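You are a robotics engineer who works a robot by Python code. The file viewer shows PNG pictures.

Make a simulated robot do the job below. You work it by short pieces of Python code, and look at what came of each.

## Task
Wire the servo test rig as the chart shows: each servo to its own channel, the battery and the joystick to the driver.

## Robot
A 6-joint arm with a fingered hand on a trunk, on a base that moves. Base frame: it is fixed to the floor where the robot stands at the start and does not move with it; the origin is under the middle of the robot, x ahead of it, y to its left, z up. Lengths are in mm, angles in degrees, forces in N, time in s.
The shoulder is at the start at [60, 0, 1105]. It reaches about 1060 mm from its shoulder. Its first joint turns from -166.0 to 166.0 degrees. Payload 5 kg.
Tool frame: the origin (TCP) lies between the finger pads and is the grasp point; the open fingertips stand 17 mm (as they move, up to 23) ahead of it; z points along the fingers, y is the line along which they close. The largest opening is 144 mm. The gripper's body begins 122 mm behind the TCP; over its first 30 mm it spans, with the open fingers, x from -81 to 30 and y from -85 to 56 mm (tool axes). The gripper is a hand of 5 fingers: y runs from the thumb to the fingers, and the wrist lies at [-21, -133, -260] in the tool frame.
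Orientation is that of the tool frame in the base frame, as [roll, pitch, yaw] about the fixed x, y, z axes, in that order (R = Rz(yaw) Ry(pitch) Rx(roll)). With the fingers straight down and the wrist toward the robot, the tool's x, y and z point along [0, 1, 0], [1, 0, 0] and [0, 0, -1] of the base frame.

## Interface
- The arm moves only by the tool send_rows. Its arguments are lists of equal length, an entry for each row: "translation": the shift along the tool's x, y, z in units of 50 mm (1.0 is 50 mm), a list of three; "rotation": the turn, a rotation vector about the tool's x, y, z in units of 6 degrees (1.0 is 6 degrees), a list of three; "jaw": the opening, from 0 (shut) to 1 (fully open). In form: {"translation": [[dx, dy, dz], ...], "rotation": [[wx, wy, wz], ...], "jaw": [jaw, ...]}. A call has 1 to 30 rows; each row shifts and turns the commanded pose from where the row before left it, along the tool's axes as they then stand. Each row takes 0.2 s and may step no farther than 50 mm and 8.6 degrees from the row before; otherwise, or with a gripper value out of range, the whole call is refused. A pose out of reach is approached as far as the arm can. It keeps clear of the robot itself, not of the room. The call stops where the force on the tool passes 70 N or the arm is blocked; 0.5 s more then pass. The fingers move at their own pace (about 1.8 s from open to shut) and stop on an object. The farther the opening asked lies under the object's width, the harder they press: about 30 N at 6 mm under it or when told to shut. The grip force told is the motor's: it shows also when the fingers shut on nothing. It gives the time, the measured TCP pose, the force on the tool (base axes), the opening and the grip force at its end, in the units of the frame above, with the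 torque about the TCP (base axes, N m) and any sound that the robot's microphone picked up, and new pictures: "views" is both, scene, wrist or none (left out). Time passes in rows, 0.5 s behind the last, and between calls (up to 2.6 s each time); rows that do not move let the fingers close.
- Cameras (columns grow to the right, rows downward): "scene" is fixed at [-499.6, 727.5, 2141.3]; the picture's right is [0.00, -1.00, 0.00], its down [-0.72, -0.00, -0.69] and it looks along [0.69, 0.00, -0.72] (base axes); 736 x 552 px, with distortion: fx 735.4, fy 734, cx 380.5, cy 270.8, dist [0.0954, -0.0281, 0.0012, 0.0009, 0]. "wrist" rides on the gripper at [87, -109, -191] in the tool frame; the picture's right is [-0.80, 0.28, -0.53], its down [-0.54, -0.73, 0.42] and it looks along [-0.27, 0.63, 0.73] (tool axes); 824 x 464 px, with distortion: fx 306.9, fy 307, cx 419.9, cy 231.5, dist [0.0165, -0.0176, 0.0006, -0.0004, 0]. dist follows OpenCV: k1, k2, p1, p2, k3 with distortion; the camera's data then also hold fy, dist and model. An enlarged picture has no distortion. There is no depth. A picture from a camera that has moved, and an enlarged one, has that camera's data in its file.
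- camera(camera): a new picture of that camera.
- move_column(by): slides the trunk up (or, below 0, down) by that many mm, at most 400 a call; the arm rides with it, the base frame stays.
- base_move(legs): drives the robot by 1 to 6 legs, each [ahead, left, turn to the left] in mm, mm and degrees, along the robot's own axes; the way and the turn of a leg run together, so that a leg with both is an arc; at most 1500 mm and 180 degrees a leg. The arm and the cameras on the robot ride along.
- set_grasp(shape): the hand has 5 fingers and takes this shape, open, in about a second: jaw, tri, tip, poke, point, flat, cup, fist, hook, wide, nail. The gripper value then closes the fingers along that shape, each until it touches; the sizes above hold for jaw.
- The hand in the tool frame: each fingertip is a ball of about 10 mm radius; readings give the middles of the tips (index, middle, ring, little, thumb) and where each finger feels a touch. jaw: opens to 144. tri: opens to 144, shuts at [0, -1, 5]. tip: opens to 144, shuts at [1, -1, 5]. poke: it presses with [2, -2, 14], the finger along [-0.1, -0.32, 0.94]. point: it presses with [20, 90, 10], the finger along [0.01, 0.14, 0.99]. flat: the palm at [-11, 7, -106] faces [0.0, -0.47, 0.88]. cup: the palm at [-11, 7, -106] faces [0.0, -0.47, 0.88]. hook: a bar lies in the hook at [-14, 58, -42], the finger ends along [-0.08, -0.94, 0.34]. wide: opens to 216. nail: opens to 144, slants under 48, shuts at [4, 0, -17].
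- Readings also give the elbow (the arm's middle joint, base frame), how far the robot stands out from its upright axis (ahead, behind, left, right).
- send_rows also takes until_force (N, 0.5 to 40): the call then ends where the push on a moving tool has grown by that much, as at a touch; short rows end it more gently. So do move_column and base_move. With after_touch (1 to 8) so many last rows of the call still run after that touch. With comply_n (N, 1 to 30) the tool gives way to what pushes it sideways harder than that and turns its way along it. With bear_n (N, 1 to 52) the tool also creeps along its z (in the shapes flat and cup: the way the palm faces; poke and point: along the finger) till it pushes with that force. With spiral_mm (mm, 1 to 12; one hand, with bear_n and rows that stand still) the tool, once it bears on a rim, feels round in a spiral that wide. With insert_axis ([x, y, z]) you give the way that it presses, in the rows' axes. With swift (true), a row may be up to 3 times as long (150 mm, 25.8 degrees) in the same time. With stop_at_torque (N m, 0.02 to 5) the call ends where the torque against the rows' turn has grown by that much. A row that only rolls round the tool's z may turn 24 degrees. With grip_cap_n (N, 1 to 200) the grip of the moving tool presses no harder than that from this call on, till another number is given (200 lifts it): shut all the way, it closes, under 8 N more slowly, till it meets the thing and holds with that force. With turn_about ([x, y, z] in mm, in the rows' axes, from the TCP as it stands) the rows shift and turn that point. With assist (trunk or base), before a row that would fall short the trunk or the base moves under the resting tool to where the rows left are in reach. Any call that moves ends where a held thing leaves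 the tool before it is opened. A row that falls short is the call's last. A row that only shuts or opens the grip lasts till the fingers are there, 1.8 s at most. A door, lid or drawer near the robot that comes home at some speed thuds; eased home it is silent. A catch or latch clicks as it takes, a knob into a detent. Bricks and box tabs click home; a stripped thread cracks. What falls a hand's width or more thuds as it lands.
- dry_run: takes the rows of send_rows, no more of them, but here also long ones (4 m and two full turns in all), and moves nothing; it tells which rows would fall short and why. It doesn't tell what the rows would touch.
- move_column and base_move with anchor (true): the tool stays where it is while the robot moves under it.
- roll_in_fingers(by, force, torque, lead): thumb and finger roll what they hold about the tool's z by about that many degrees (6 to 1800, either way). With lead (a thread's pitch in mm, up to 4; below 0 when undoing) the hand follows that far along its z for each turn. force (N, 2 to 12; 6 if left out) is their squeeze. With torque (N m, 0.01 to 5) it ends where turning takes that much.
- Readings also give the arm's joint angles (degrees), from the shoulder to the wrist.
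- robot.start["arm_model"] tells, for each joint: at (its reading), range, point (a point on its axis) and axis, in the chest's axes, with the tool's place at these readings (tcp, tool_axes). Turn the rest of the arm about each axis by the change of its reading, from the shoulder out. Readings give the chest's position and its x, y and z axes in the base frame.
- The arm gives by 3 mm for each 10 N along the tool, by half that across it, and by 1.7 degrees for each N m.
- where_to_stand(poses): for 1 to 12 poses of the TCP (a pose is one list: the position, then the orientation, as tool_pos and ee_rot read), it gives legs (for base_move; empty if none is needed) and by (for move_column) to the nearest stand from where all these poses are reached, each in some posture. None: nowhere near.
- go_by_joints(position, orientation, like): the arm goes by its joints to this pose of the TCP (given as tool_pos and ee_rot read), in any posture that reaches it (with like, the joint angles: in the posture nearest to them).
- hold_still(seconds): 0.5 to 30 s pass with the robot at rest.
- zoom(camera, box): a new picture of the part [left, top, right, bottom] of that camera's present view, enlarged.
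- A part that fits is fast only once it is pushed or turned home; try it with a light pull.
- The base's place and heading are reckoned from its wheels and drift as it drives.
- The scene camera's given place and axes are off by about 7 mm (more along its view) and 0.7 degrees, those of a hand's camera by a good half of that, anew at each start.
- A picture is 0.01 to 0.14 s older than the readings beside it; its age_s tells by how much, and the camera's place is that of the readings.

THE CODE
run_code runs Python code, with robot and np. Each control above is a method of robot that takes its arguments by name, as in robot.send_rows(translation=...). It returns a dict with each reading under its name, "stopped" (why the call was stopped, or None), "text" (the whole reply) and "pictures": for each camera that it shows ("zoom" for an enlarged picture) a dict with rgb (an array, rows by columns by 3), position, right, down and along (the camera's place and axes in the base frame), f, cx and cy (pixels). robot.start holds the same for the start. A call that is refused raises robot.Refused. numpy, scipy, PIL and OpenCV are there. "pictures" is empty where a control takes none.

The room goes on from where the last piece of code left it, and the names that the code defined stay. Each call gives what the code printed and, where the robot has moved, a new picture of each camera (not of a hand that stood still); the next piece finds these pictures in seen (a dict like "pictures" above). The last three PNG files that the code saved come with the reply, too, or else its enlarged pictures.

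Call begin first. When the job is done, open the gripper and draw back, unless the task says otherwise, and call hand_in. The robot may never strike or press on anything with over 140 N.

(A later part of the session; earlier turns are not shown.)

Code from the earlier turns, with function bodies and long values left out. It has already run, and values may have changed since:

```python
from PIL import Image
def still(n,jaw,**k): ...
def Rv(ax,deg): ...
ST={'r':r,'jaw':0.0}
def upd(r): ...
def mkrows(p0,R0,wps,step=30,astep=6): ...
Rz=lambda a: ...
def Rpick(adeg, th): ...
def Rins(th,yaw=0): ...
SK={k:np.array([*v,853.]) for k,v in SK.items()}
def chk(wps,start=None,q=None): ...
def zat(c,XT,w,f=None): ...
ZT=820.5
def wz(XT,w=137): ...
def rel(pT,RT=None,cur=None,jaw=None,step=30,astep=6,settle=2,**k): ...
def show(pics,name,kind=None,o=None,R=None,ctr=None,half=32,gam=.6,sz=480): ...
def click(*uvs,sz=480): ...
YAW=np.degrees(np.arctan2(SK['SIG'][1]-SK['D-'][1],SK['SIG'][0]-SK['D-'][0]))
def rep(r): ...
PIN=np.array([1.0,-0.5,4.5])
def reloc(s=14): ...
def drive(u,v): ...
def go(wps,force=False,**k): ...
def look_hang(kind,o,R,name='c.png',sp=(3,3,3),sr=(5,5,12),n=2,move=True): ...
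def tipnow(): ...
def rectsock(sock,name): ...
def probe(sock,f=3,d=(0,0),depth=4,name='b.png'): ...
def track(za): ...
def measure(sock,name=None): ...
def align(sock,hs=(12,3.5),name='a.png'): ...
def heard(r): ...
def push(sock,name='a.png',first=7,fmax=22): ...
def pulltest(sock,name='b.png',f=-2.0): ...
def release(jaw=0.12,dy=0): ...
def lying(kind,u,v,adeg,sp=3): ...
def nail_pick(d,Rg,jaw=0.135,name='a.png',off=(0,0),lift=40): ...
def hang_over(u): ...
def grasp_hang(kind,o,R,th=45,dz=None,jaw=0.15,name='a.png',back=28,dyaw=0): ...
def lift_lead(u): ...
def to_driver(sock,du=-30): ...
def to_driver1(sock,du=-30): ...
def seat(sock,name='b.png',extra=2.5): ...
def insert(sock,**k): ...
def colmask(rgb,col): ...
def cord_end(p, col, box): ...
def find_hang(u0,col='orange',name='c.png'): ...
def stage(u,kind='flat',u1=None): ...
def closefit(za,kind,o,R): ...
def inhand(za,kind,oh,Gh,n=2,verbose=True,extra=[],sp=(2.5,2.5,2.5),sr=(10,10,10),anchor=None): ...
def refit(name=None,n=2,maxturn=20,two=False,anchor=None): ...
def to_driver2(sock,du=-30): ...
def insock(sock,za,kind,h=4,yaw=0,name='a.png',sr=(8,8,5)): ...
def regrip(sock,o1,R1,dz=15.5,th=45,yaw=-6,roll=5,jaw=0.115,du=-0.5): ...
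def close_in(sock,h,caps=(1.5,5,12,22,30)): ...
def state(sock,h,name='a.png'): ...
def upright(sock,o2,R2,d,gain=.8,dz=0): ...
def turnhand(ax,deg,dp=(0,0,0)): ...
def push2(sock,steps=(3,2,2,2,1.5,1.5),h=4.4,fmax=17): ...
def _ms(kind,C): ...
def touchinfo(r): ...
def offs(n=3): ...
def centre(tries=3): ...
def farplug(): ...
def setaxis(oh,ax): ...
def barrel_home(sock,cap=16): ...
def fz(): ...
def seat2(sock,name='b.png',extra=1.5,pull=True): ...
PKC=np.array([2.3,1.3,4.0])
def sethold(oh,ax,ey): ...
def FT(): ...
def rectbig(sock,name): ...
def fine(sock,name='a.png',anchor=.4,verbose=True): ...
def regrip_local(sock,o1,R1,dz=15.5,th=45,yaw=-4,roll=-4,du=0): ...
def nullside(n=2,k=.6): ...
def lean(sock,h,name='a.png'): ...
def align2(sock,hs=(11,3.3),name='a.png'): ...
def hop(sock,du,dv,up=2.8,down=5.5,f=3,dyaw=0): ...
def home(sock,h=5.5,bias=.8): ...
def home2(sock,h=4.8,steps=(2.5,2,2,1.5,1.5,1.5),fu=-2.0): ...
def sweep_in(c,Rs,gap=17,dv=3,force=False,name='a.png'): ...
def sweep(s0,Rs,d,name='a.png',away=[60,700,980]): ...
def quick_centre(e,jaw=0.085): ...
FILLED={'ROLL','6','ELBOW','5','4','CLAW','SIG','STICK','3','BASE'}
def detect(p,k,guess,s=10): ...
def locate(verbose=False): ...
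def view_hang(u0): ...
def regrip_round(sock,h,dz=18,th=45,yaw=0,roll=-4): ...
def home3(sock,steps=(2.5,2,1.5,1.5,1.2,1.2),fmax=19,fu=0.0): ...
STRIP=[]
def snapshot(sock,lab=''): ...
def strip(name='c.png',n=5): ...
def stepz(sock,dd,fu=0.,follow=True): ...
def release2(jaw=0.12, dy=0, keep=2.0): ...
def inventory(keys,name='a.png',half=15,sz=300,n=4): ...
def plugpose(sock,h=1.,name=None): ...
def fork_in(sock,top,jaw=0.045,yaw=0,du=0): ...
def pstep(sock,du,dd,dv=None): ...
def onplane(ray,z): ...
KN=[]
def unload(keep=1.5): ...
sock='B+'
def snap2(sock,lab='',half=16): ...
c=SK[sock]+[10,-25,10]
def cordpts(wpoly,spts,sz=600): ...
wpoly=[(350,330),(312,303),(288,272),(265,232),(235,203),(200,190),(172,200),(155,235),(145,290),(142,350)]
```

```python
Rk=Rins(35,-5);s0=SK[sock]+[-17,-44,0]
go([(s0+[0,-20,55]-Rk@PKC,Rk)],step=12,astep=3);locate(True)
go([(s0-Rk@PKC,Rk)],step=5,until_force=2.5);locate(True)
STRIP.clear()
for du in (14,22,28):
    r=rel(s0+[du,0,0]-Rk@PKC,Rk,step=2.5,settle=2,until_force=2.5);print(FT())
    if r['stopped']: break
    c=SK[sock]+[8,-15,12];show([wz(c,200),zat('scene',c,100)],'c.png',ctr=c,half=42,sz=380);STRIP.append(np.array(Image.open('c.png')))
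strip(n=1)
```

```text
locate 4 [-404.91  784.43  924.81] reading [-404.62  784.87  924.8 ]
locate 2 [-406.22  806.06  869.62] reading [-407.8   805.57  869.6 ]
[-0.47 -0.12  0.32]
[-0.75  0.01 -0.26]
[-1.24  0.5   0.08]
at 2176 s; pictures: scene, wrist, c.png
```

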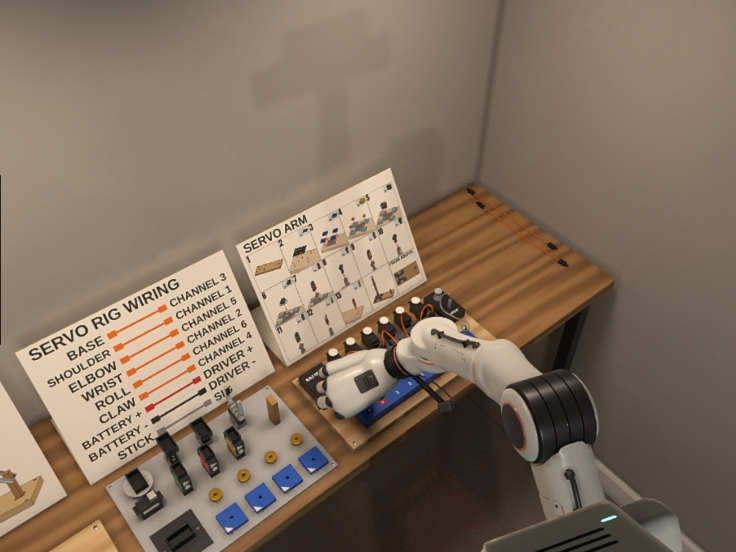

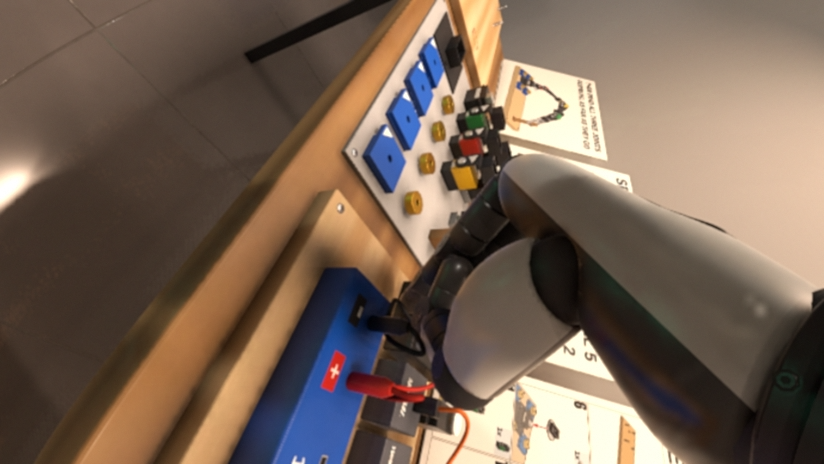

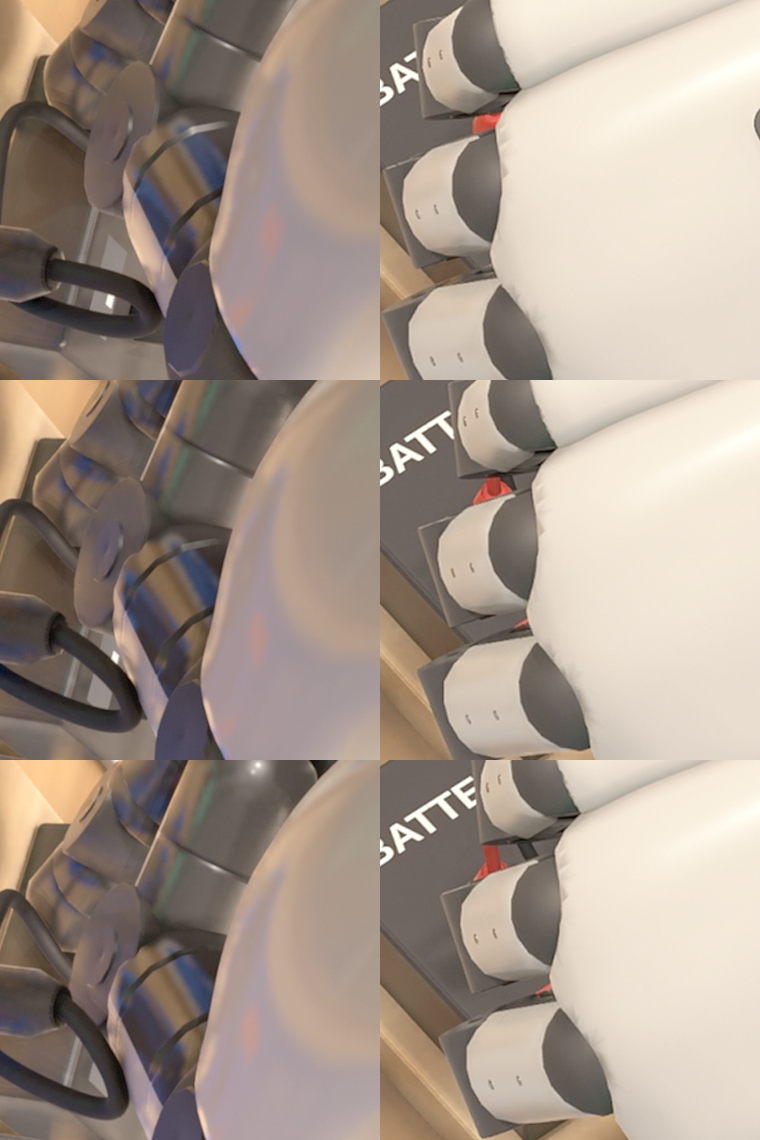

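```python
p,R=ST['cur']
go([(p+[-4,-4,30],R)],step=4,until_force=3,settle=0)
go([(p+[-10,-40,80],R),([-380,690,975],Rins(45,-5))],step=12,astep=3)
p,R=locate(True)
c=SK[sock]+[10,-25,10];show([wz(c,200),zat('scene',c,100)],'a.png',ctr=c,half=65,sz=600)
```

```text
locate 8 [-380.06  689.61  974.66] reading [-380.21  688.98  974.7 ]
at 2182 s; pictures: scene, wrist, a.png
```

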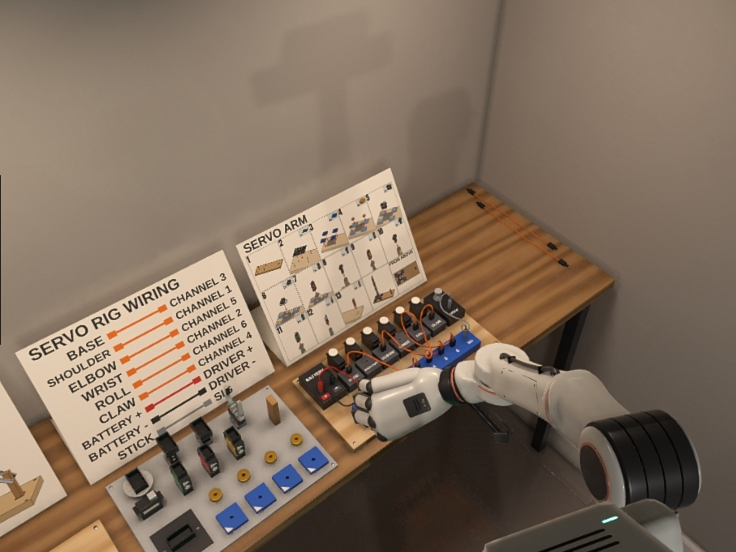

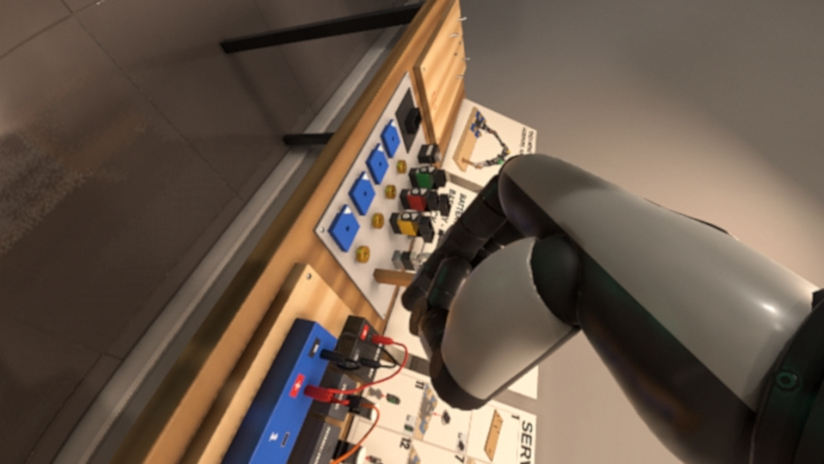

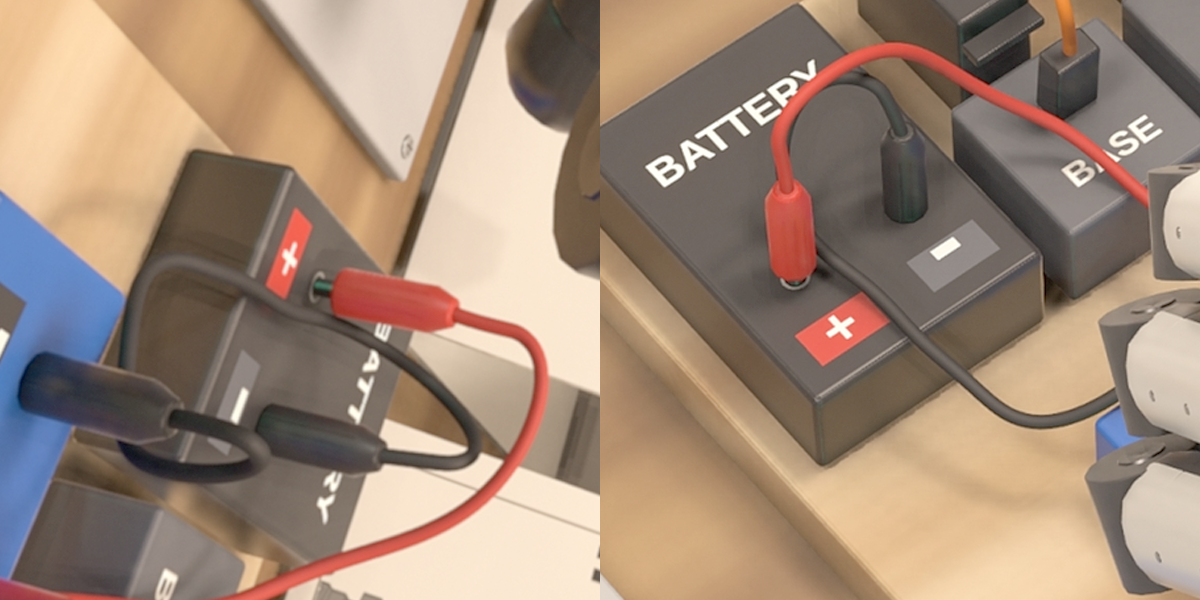

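```python
wpoly=[(476,440),(462,405),(425,372),(385,348),(350,331),(315,317),(280,305),(245,287),(210,268),(180,262),(152,272),(133,310)]
_=cordpts(wpoly,[(822,250),(835,263),(850,277),(870,294),(900,320),(795,130),(810,97),(840,78)])
```

```text
(822, 250) [ 6.76 -1.1   5.  ] [0.01, 0.01] [324. 320.]
(835, 263) [ 7.35 -4.92  3.9 ] [0.0, 0.0] [312. 316.]
(850, 277) [ 8.1  -9.31  3.09] [0.11, 0.11] [300. 312.]
(870, 294) [  9.21 -14.83   1.66] [0.02, 0.02] [283. 306.]
(900, 320) [ 10.45 -23.88   1.08] [0.04, 0.04] [262. 296.]
(795, 130) [11.23 12.85 29.51] [0.08, 0.08] [440. 386.]
(810, 97) [15.94 13.18 37.07] [0.03, 0.03] [467. 417.]
(840, 78) [21.23  9.51 42.3 ] [0.5, 0.5] [476. 440.]
at 2182 s; pictures: none, as the robot has not moved
```

```python
upd(robot.set_grasp(shape='tip'));upd(still(3,0.11));ST['jaw']=0.11
Rg=Rz(YAW-35)@Rv([0,1,0],4)@Rins(45);t=SK['B+']+[0,0,5+19.5]-Rg@PIN;b=Rz(-35)@[0,-1,0]
go([([-400,750,985],Rins(45,-22)),(t+40*b+[0,0,42],Rg)],jaw=0.11,step=12,astep=3);locate(True)
go([(t+14*b+[0,0,10],Rg)],step=4,until_force=3);locate(True)
e=regrip_round('B+',5,dz=19.5,th=45,yaw=-35,roll=-4)
snap2('B+','grip',half=22);strip(n=1)
```

```text
locate 3 [-415.01  814.43  936.57] reading [-414.58  815.34  935.1 ]
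locate 3 [-398.05  837.85  904.3 ] reading [-399.29  838.83  903.1 ]
left over [ 1.03 -0.05  0.55] None None
left over [ 0.26  0.63 -0.19] None None
offset -0.1666509536962671 [ 0.05  0.32 -0.09]
at 2198 s; pictures: scene, wrist, c.png
```

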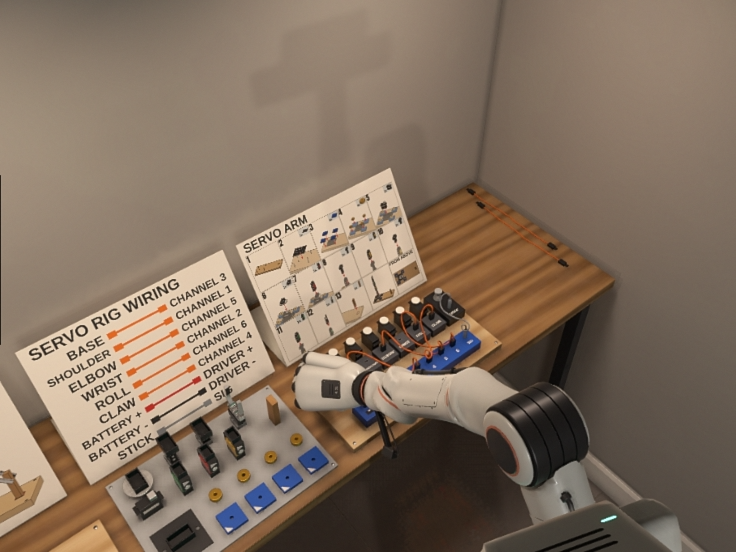

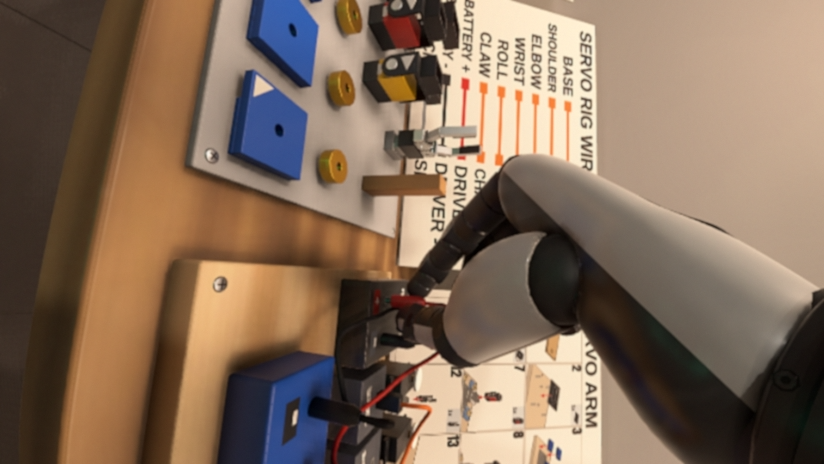

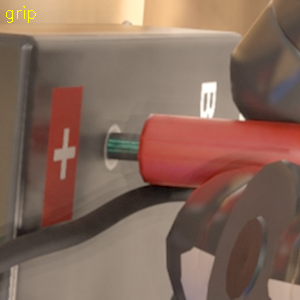

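```python
for cap in (5,12,20): r=upd(still(3,0,grip_cap_n=cap))
touchinfo(r);nullside()
snapshot('B+','start')
for dd in (2.5,2,2,1.5,1.5,1.5,1.2,1.2):
    hd=stepz('B+',dd,fu=-.5)
    if hd or FT()[2]>12.5 or ST['r']['fingertips'][4][0]<-5: break
if hd: stepz('B+',1.5)
strip()
```

```text
w 6.3 F 20.5 idx [ 2.6 12.2  5.1] th [  0.5 -13.4   3.4] contact-tip (plug axes) [-1.35 -7.25 -0.42] [0.07 7.87 0.8 ]
2.5 [-0.84  0.42  4.18] idx [2.6, 12.2, 5.1] th [0.5, -13.4, 3.4] []
2 [-1.14  0.22  6.23] idx [2.6, 12.2, 5.1] th [-0.3, -11.9, 3.9] []
2 [-0.35 -0.17  7.67] idx [2.6, 12.2, 5.1] th [-0.3, -11.9, 3.9] []
1.5 [ 0.28 -0.29  8.88] idx [2.6, 12.2, 5.1] th [-0.3, -11.9, 3.9] []
1.5 [ 0.31 -0.15  7.13] idx [2.6, 12.2, 5.1] th [-0.3, -11.9, 3.9] ['heard: snap']
1.5 [ 0.76 -0.7   7.31] idx [2.6, 12.2, 5.1] th [0.5, -12.7, 3.4] []
at 2209 s; pictures: scene, wrist, c.png
```

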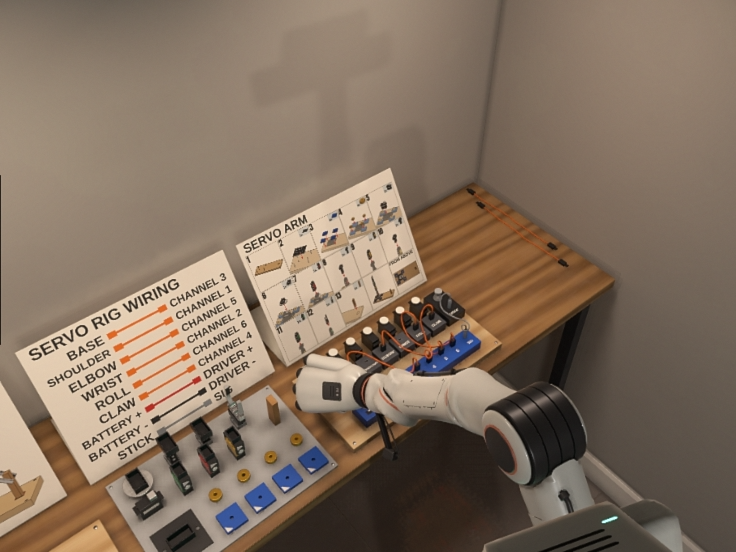

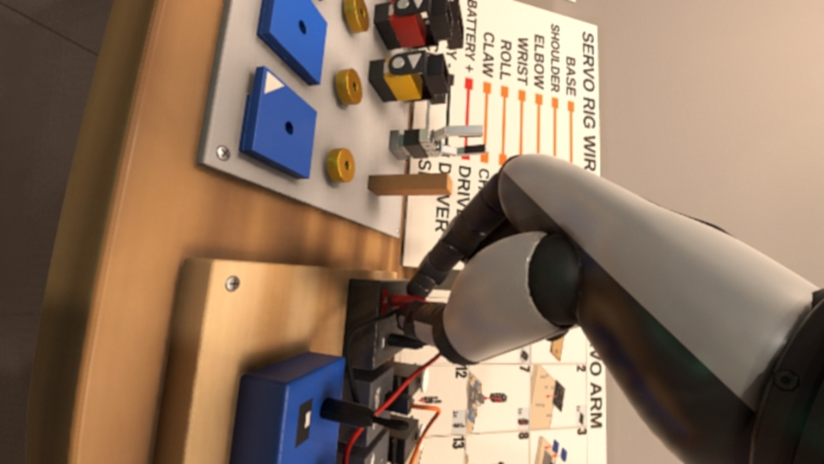

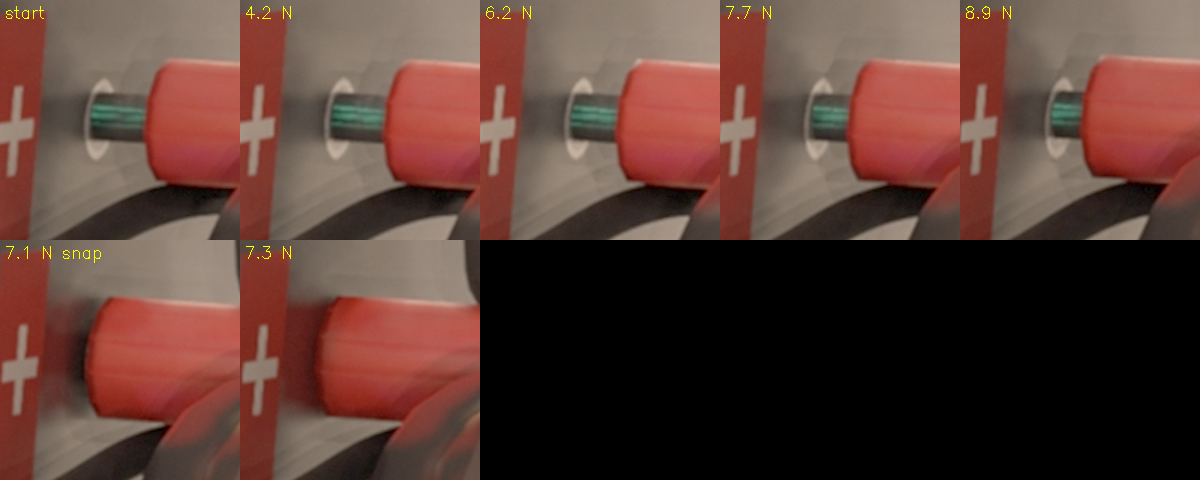

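```python
stepz('B+',1.5);STRIP.clear()
release2(jaw=0.11);FILLED.add('B+')
go([([-400,740,990],Rins(45,-20)),([-345,690,975],Rins(45,-5))],step=14,astep=3)
inventory(['B+','B-','D-','D+'],name='b.png',n=4,half=20)
c=np.array([-260,800,880.]);show([zat('scene',c,200)],'a.png',ctr=c,half=170,sz=800)
```

```text
1.5 [ 1.23 -1.54  9.37] idx [2.6, 12.2, 5.1] th [0.5, -12.7, 3.4] []
before opening [-0.25  0.01  2.82]
{'contact_force': [-0.6, 0.7, 0.2], 'touch': [None, None, None, None, [-8.2, -21.1, 16.2]], 'width': 13.5, 'gripper_force': 0.0} [] None
at 2224 s; pictures: scene, wrist, c.png, b.png, a.png
```

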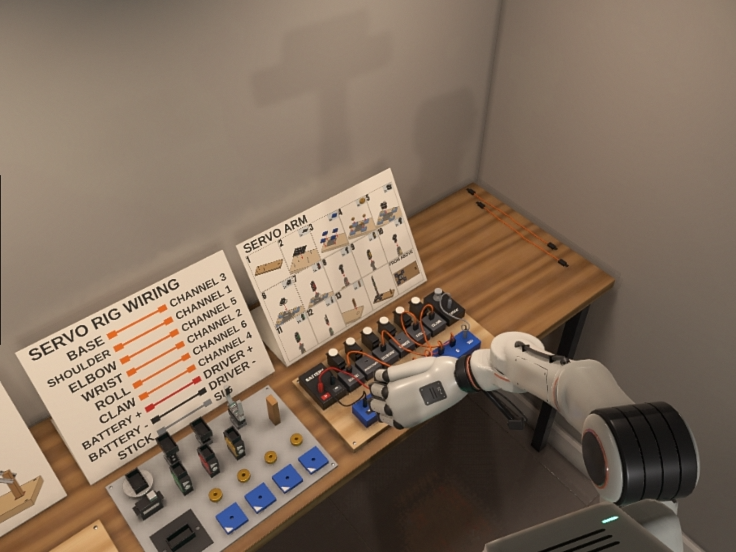

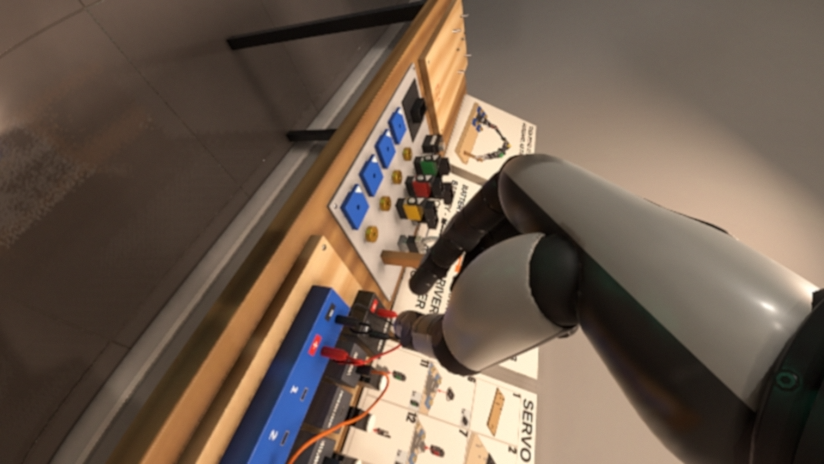

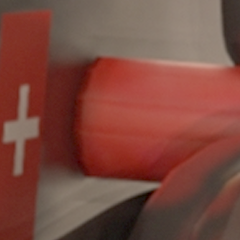

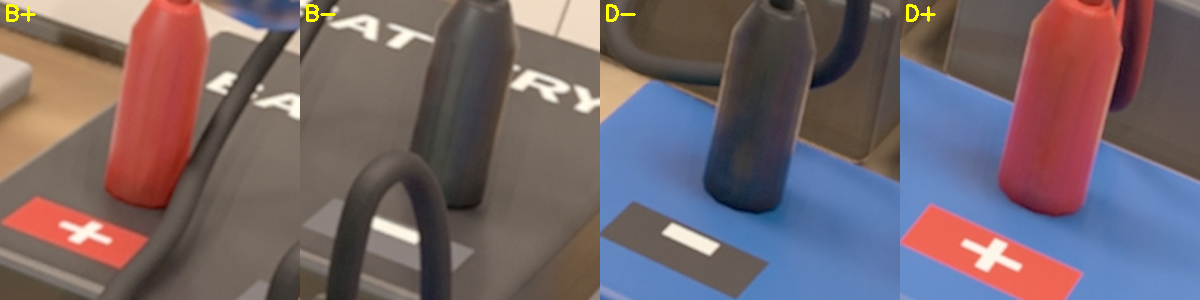

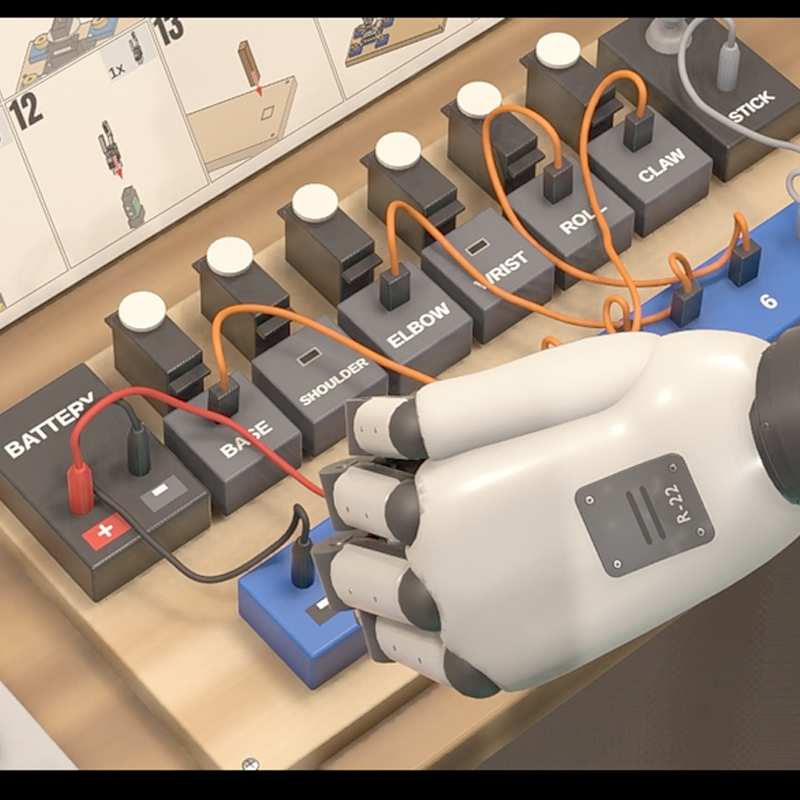

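```python
go([([-380,640,1030],Rins(20))],step=18,astep=4)
upd(robot.set_grasp(shape='poke'));upd(still(2,0.115));ST['jaw']=0.115;ST['cur']=None
drive(0,170);reloc()
go([([100,700,980],Rins(20,-15))],step=18,astep=4)
d5=lying('flat',333.4,806.5,-89,sp=3);d6=lying('flat',359.1,864.9,-88,sp=3)
c=np.array([300,950,ZT]);show([zat('scene',c,200)],'a.png',ctr=c,half=170,sz=700)
```

```text
base [  2.93 167.48] None
18 offset [10.07  2.17] sd [0.5  0.54]
reloc [-4.46  5.96  0.33] inliers 17 of 18
flat centre [331.81 800.84 824.5 ] dir -92.0 score 0.29 scale 0.999
flat centre [359.1 864.9 824.5] dir -88.0 score 0.14 scale 1.000
at 2238 s; pictures: scene, wrist, a.png
```

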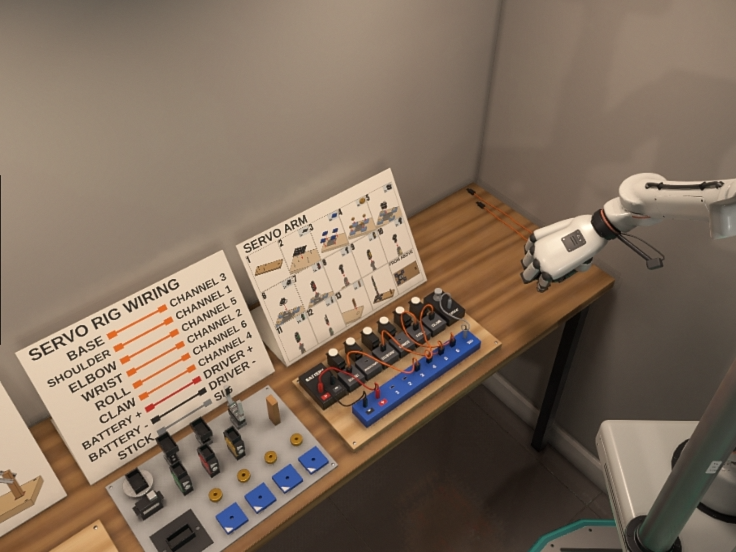

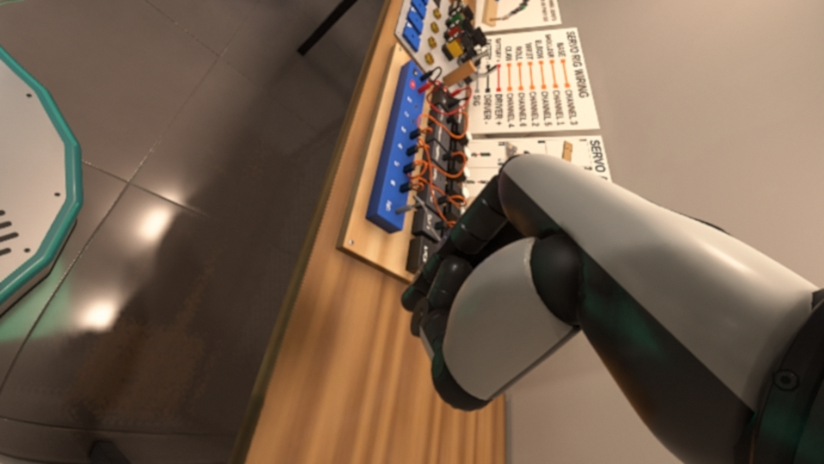

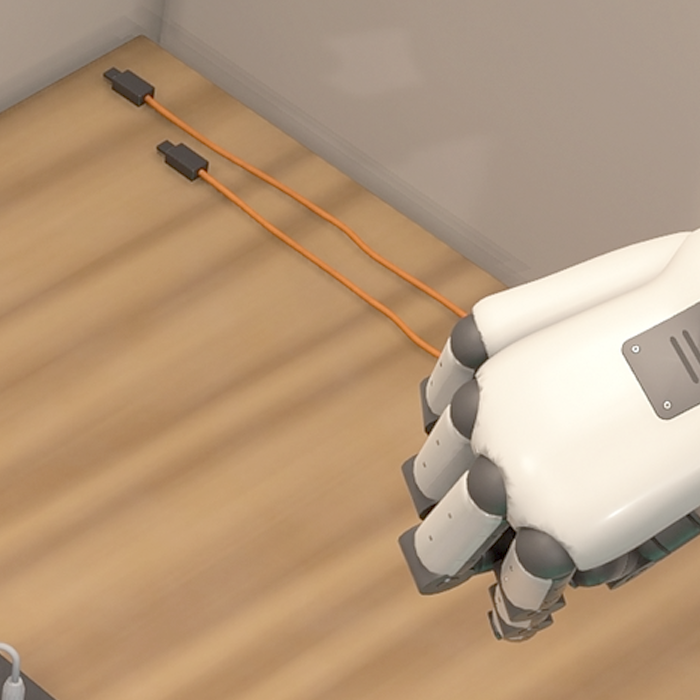

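```python
Rs=Rins(32,-60);c5=np.array([333.4,806.5,824.5])
s0=np.array([c5[0]+18,c5[1]+4,ZT+12.5])
print(chk([(s0+[-10,-10,80]-Rs@PKC,Rs),(s0-Rs@PKC,Rs)]),[np.round(s0-Rs@PKC+Rs@(q+[0,0,4])) for q in KN])
T,W=mkrows(*ST['cur'],[(s0+[-10,-10,80]-Rs@PKC,Rs),(s0-Rs@PKC,Rs)],150,25);t=robot.dry_run(translation=T,rotation=W,jaw=[0.115]*len(T))['text'];print(t[:100])
ck=chk([(s0+[-10,-10,80]-Rs@PKC,Rs),(s0-Rs@PKC,Rs)])
if ck['umax']<358 and ck['jump']<25 and ck['margin']>1 and 'every row' in t:
    s0=sweep_in(c5,Rs,gap=18,dv=4,force=True,name='b.png')
```

```text
{'ok': True, 'margin': 26, 'jump': 6, 'err': np.float64(0.0), 'umax': 319, 'q6min': 23, 'q': array([ -6.,  34.,   0., 109., -65., -25.,  10.])} [array([339., 851., 868.]), array([365., 846., 882.]), array([384., 837., 904.])]
every row is in reach
fingertips at the last pose, as now bent (base frame): [[853.0, 222.0, 831.0],
locate 0 [344.17 798.57 916.88] reading [344.69 798.52 917.4 ]
locate 0 [350.92 811.13 850.84] reading [350.68 810.48 850.5 ]
{'contact_force': [0.1, -0.1, -0.6], 'touch': None, 'width': 0.2, 'gripper_force': 0.1} [] None
at 2246 s; pictures: scene, wrist, b.png
```

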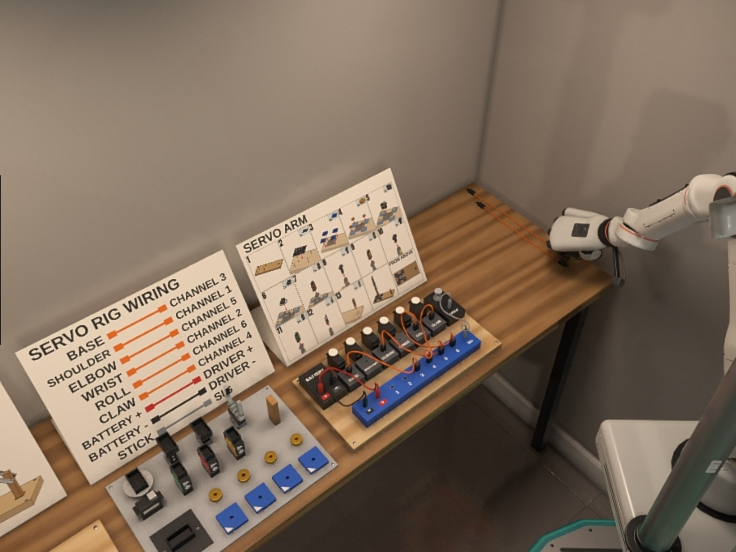

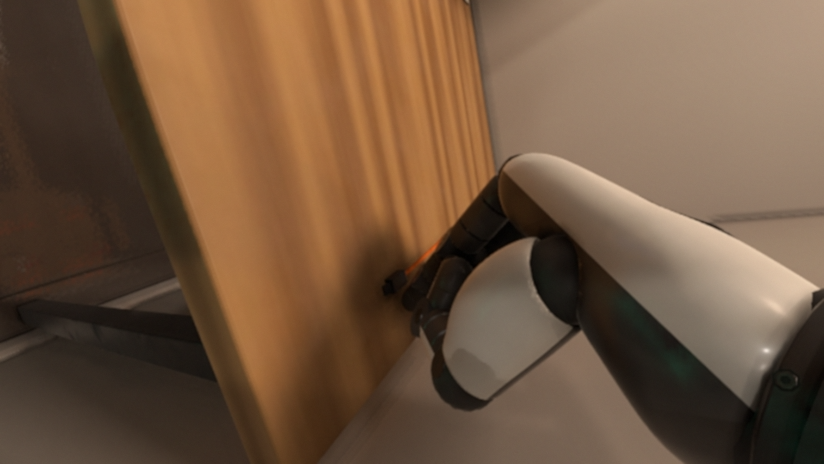

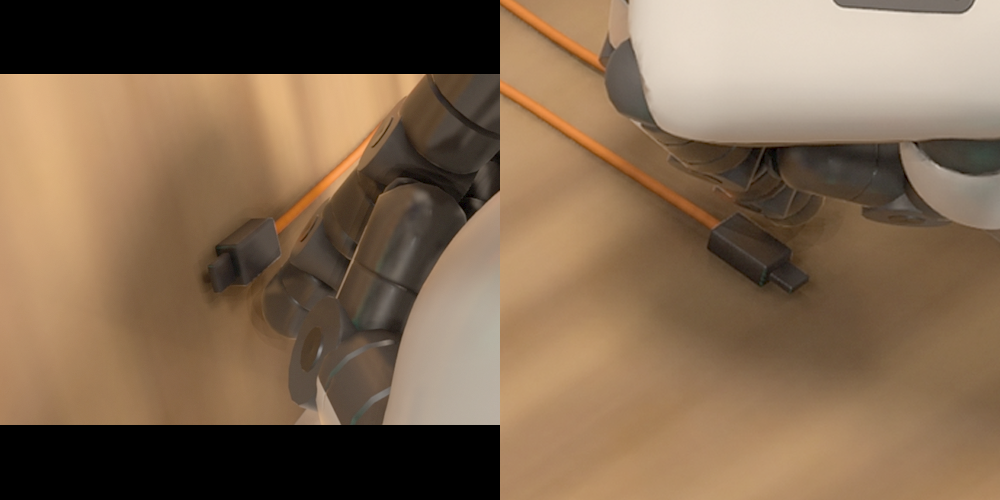

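```python
STRIP.clear()
for dd in ((-50,5),(-90,19)):
    e=s0+[dd[0],dd[1],0];r=rel(e-Rs@PKC,Rs,step=3.5,settle=1,until_force=4);rep(r)
    if r['stopped']: break
    show([wz(e,220),zat('scene',e+[0,0,20],110)],'c.png',ctr=e,half=50,sz=400);STRIP.append(np.array(Image.open('c.png')))
strip(n=1)
```

```text
{'contact_force': [-0.6, -0.3, -0.7], 'touch': None, 'width': 0.2, 'gripper_force': 0.0} [] None
{'contact_force': [0.2, 0.0, 0.3], 'touch': None, 'width': 0.2, 'gripper_force': 0.1} [] None
at 2253 s; pictures: scene, wrist, c.png
```

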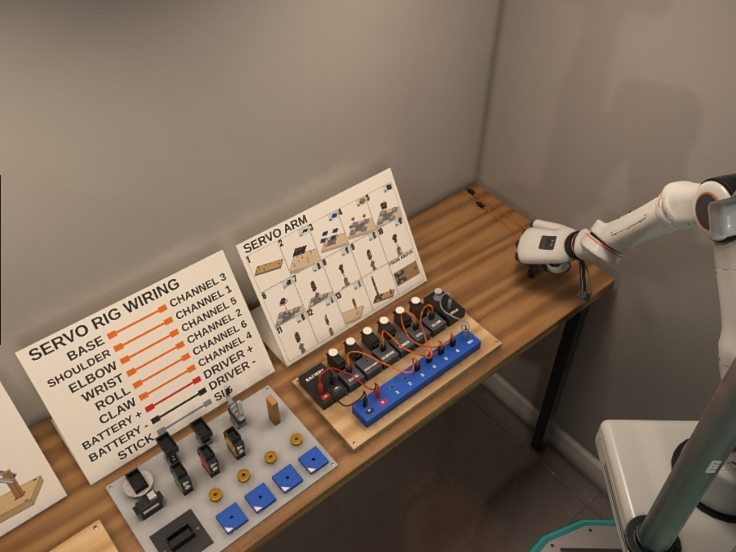

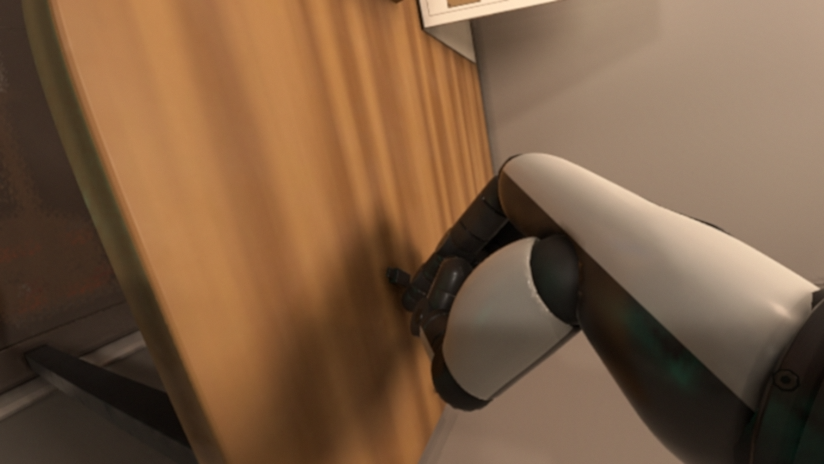

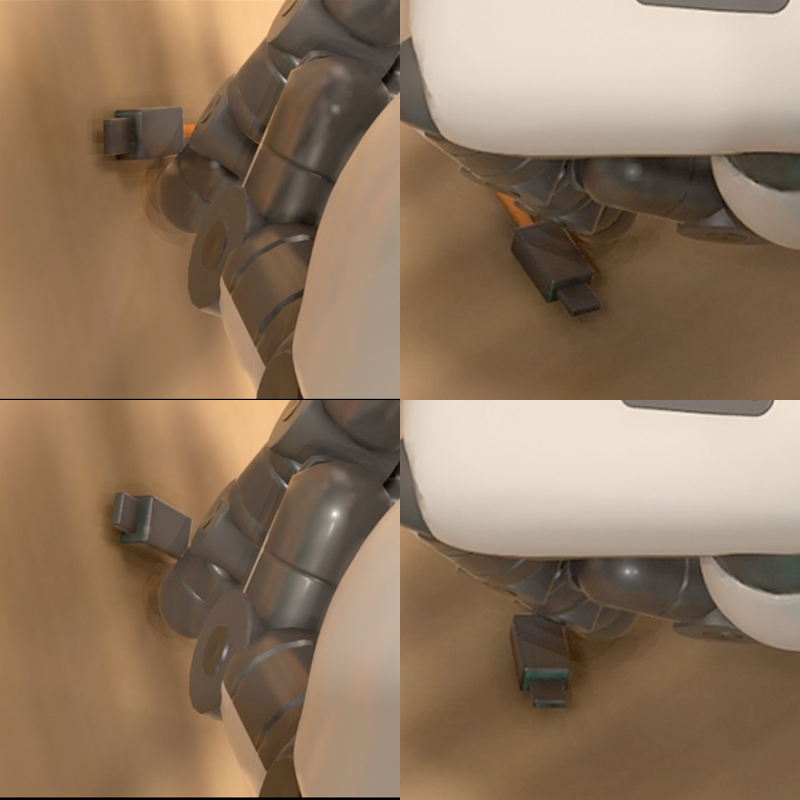

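```python
e=sweep(s0+[-90,19,0],Rs,(-26,7))
go([([60,690,960],Rins(20,-15))],step=20,astep=4)
c=np.array([230,850,ZT]);show([zat('scene',c,120)],'c.png',ctr=c,half=90,sz=700)
```

```text
{'contact_force': [0.5, -0.6, 0.3], 'touch': None, 'width': 0.2, 'gripper_force': 0.1} [] None
at 2260 s; pictures: scene, wrist, a.png, c.png
```

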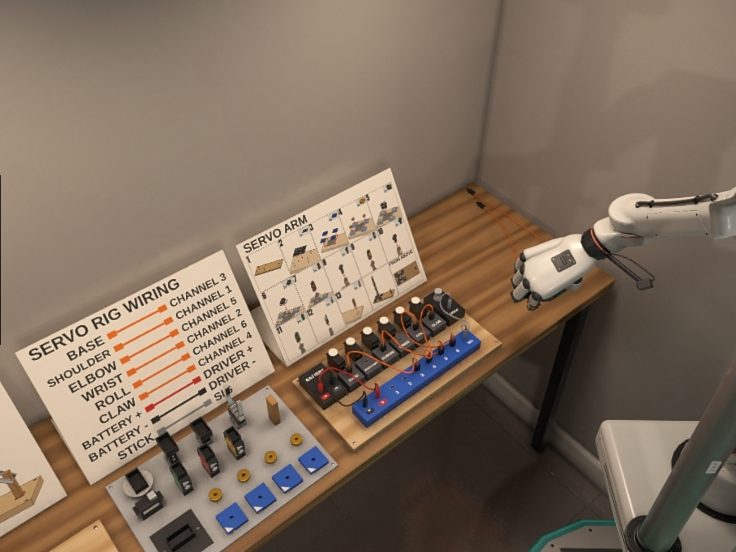

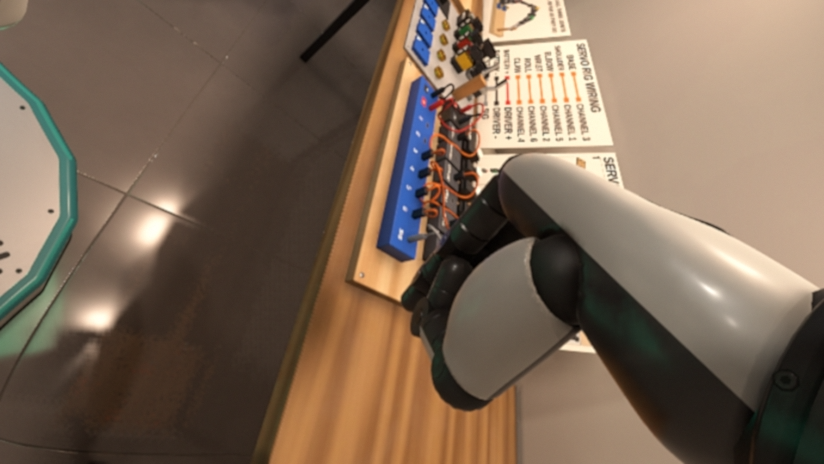

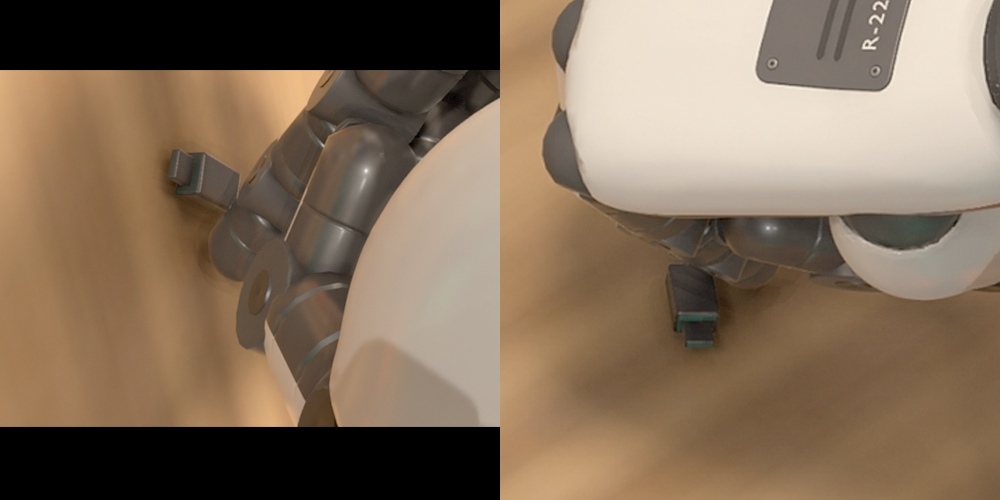

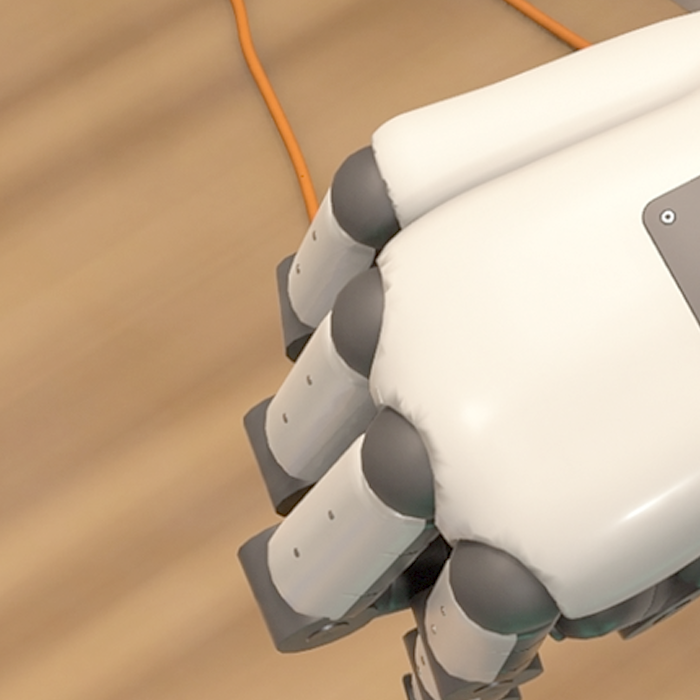

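```python
go([([160,680,930],Rins(20,-15))],step=20,astep=4)
upd(robot.set_grasp(shape='nail'));upd(still(2,0.135));ST['jaw']=0.135
d=lying('flat',219,826,-131,sp=5)
show([d['z']],'b.png','flat',d['o'],d['R'],half=28,sz=400)
print(chk([([140,760,950],Rins(5,-20)),(np.r_[d['c'][:2],ZT+50],Rpick(d['a'],90))]))
```

```text
flat centre [216.17 838.53 824.53] dir -130.8 score 1.00 scale 1.013
{'ok': True, 'margin': 30, 'jump': 9, 'err': np.float64(0.0), 'umax': 331, 'q6min': 65, 'q': array([ -11.,   44.,    0.,   82., -117.,  -65.,   93.])}
at 2265 s; pictures: scene, wrist, b.png
```

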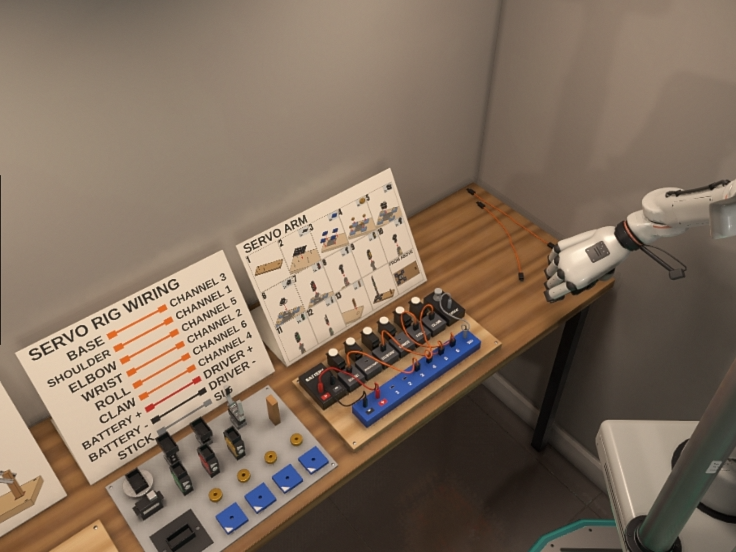

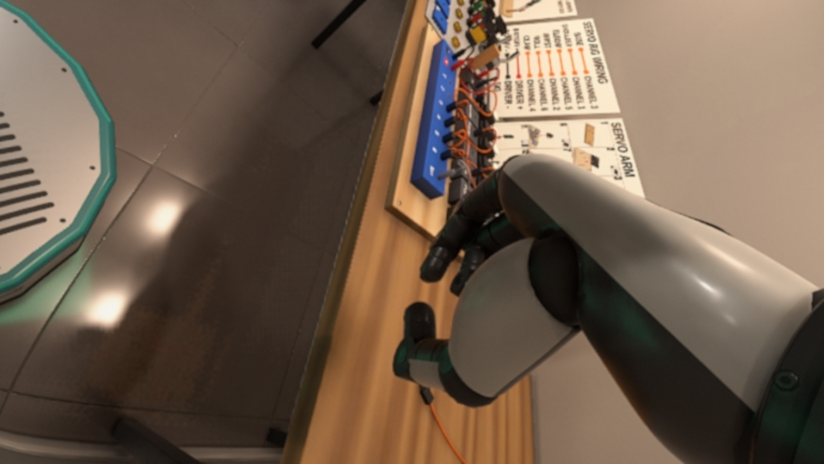

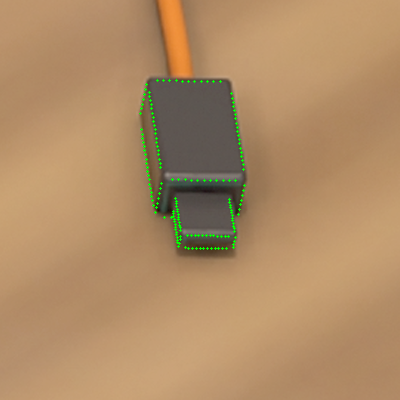

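```python
go([([150,760,950],Rins(5,-20))],step=20,astep=4)
nail_pick(d,Rpick(d['a'],90),jaw=0.14)
o,R,s=stage(150,'flat',150)
```

```text
locate 2 [218.39 839.06 872.66] reading [219.63 841.02 872.5 ]
locate 1 [216.86 840.85 824.95] reading [216.93 841.62 823.9 ]
STOP stopped in row 9: the force on the tool changed by as much as was asked; the commanded pose now lies on the row's line, as far along as the tool got
{'contact_force': [-0.5, -0.4, 1.2], 'touch': [[9.0, 14.8, -5.3], None, None, None, None], 'width': 20.0, 'gripper_force': 0.2} [] stopped in row 9: the force on the tool changed by as much as was asked; the commanded pose now lies on the row's line, as far along as the tool got
locate 1 [217.37 840.7  814.57] reading [217.66 841.42 814.  ]
{'contact_force': [-0.1, 0.2, 3.7], 'touch': [[4.1, 5.3, -11.2], None, None, None, [3.9, -7.6, -14.3]], 'width': 7.2, 'gripper_force': 5.3} [] None
{'contact_force': [0.6, 0.6, 0.1], 'touch': [[3.4, 4.8, -13.0], None, None, None, [4.5, -6.6, -12.7]], 'width': 6.8, 'gripper_force': 4.8} [] None
{'contact_force': [0.1, 0.5, -0.5], 'touch': [[2.3, 5.2, -10.6], None, None, None, [1.4, -6.6, -10.8]], 'width': 5.0, 'gripper_force': 8.2} [] None
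{'contact_force': [-0.2, 0.7, 0.1], 'touch': [[1.6, 4.6, -9.9], None, None, None, [2.1, -7.3, -11.6]], 'width': 5.0, 'gripper_force': 8.1} [] None
hang [142.44 647.37 776.37] score 0.99 each [1.0, 0.98] axis [-0.14 -0.62 -0.77] yaw 41.0
at 2299 s; pictures: scene, wrist, a.png, c.png
```

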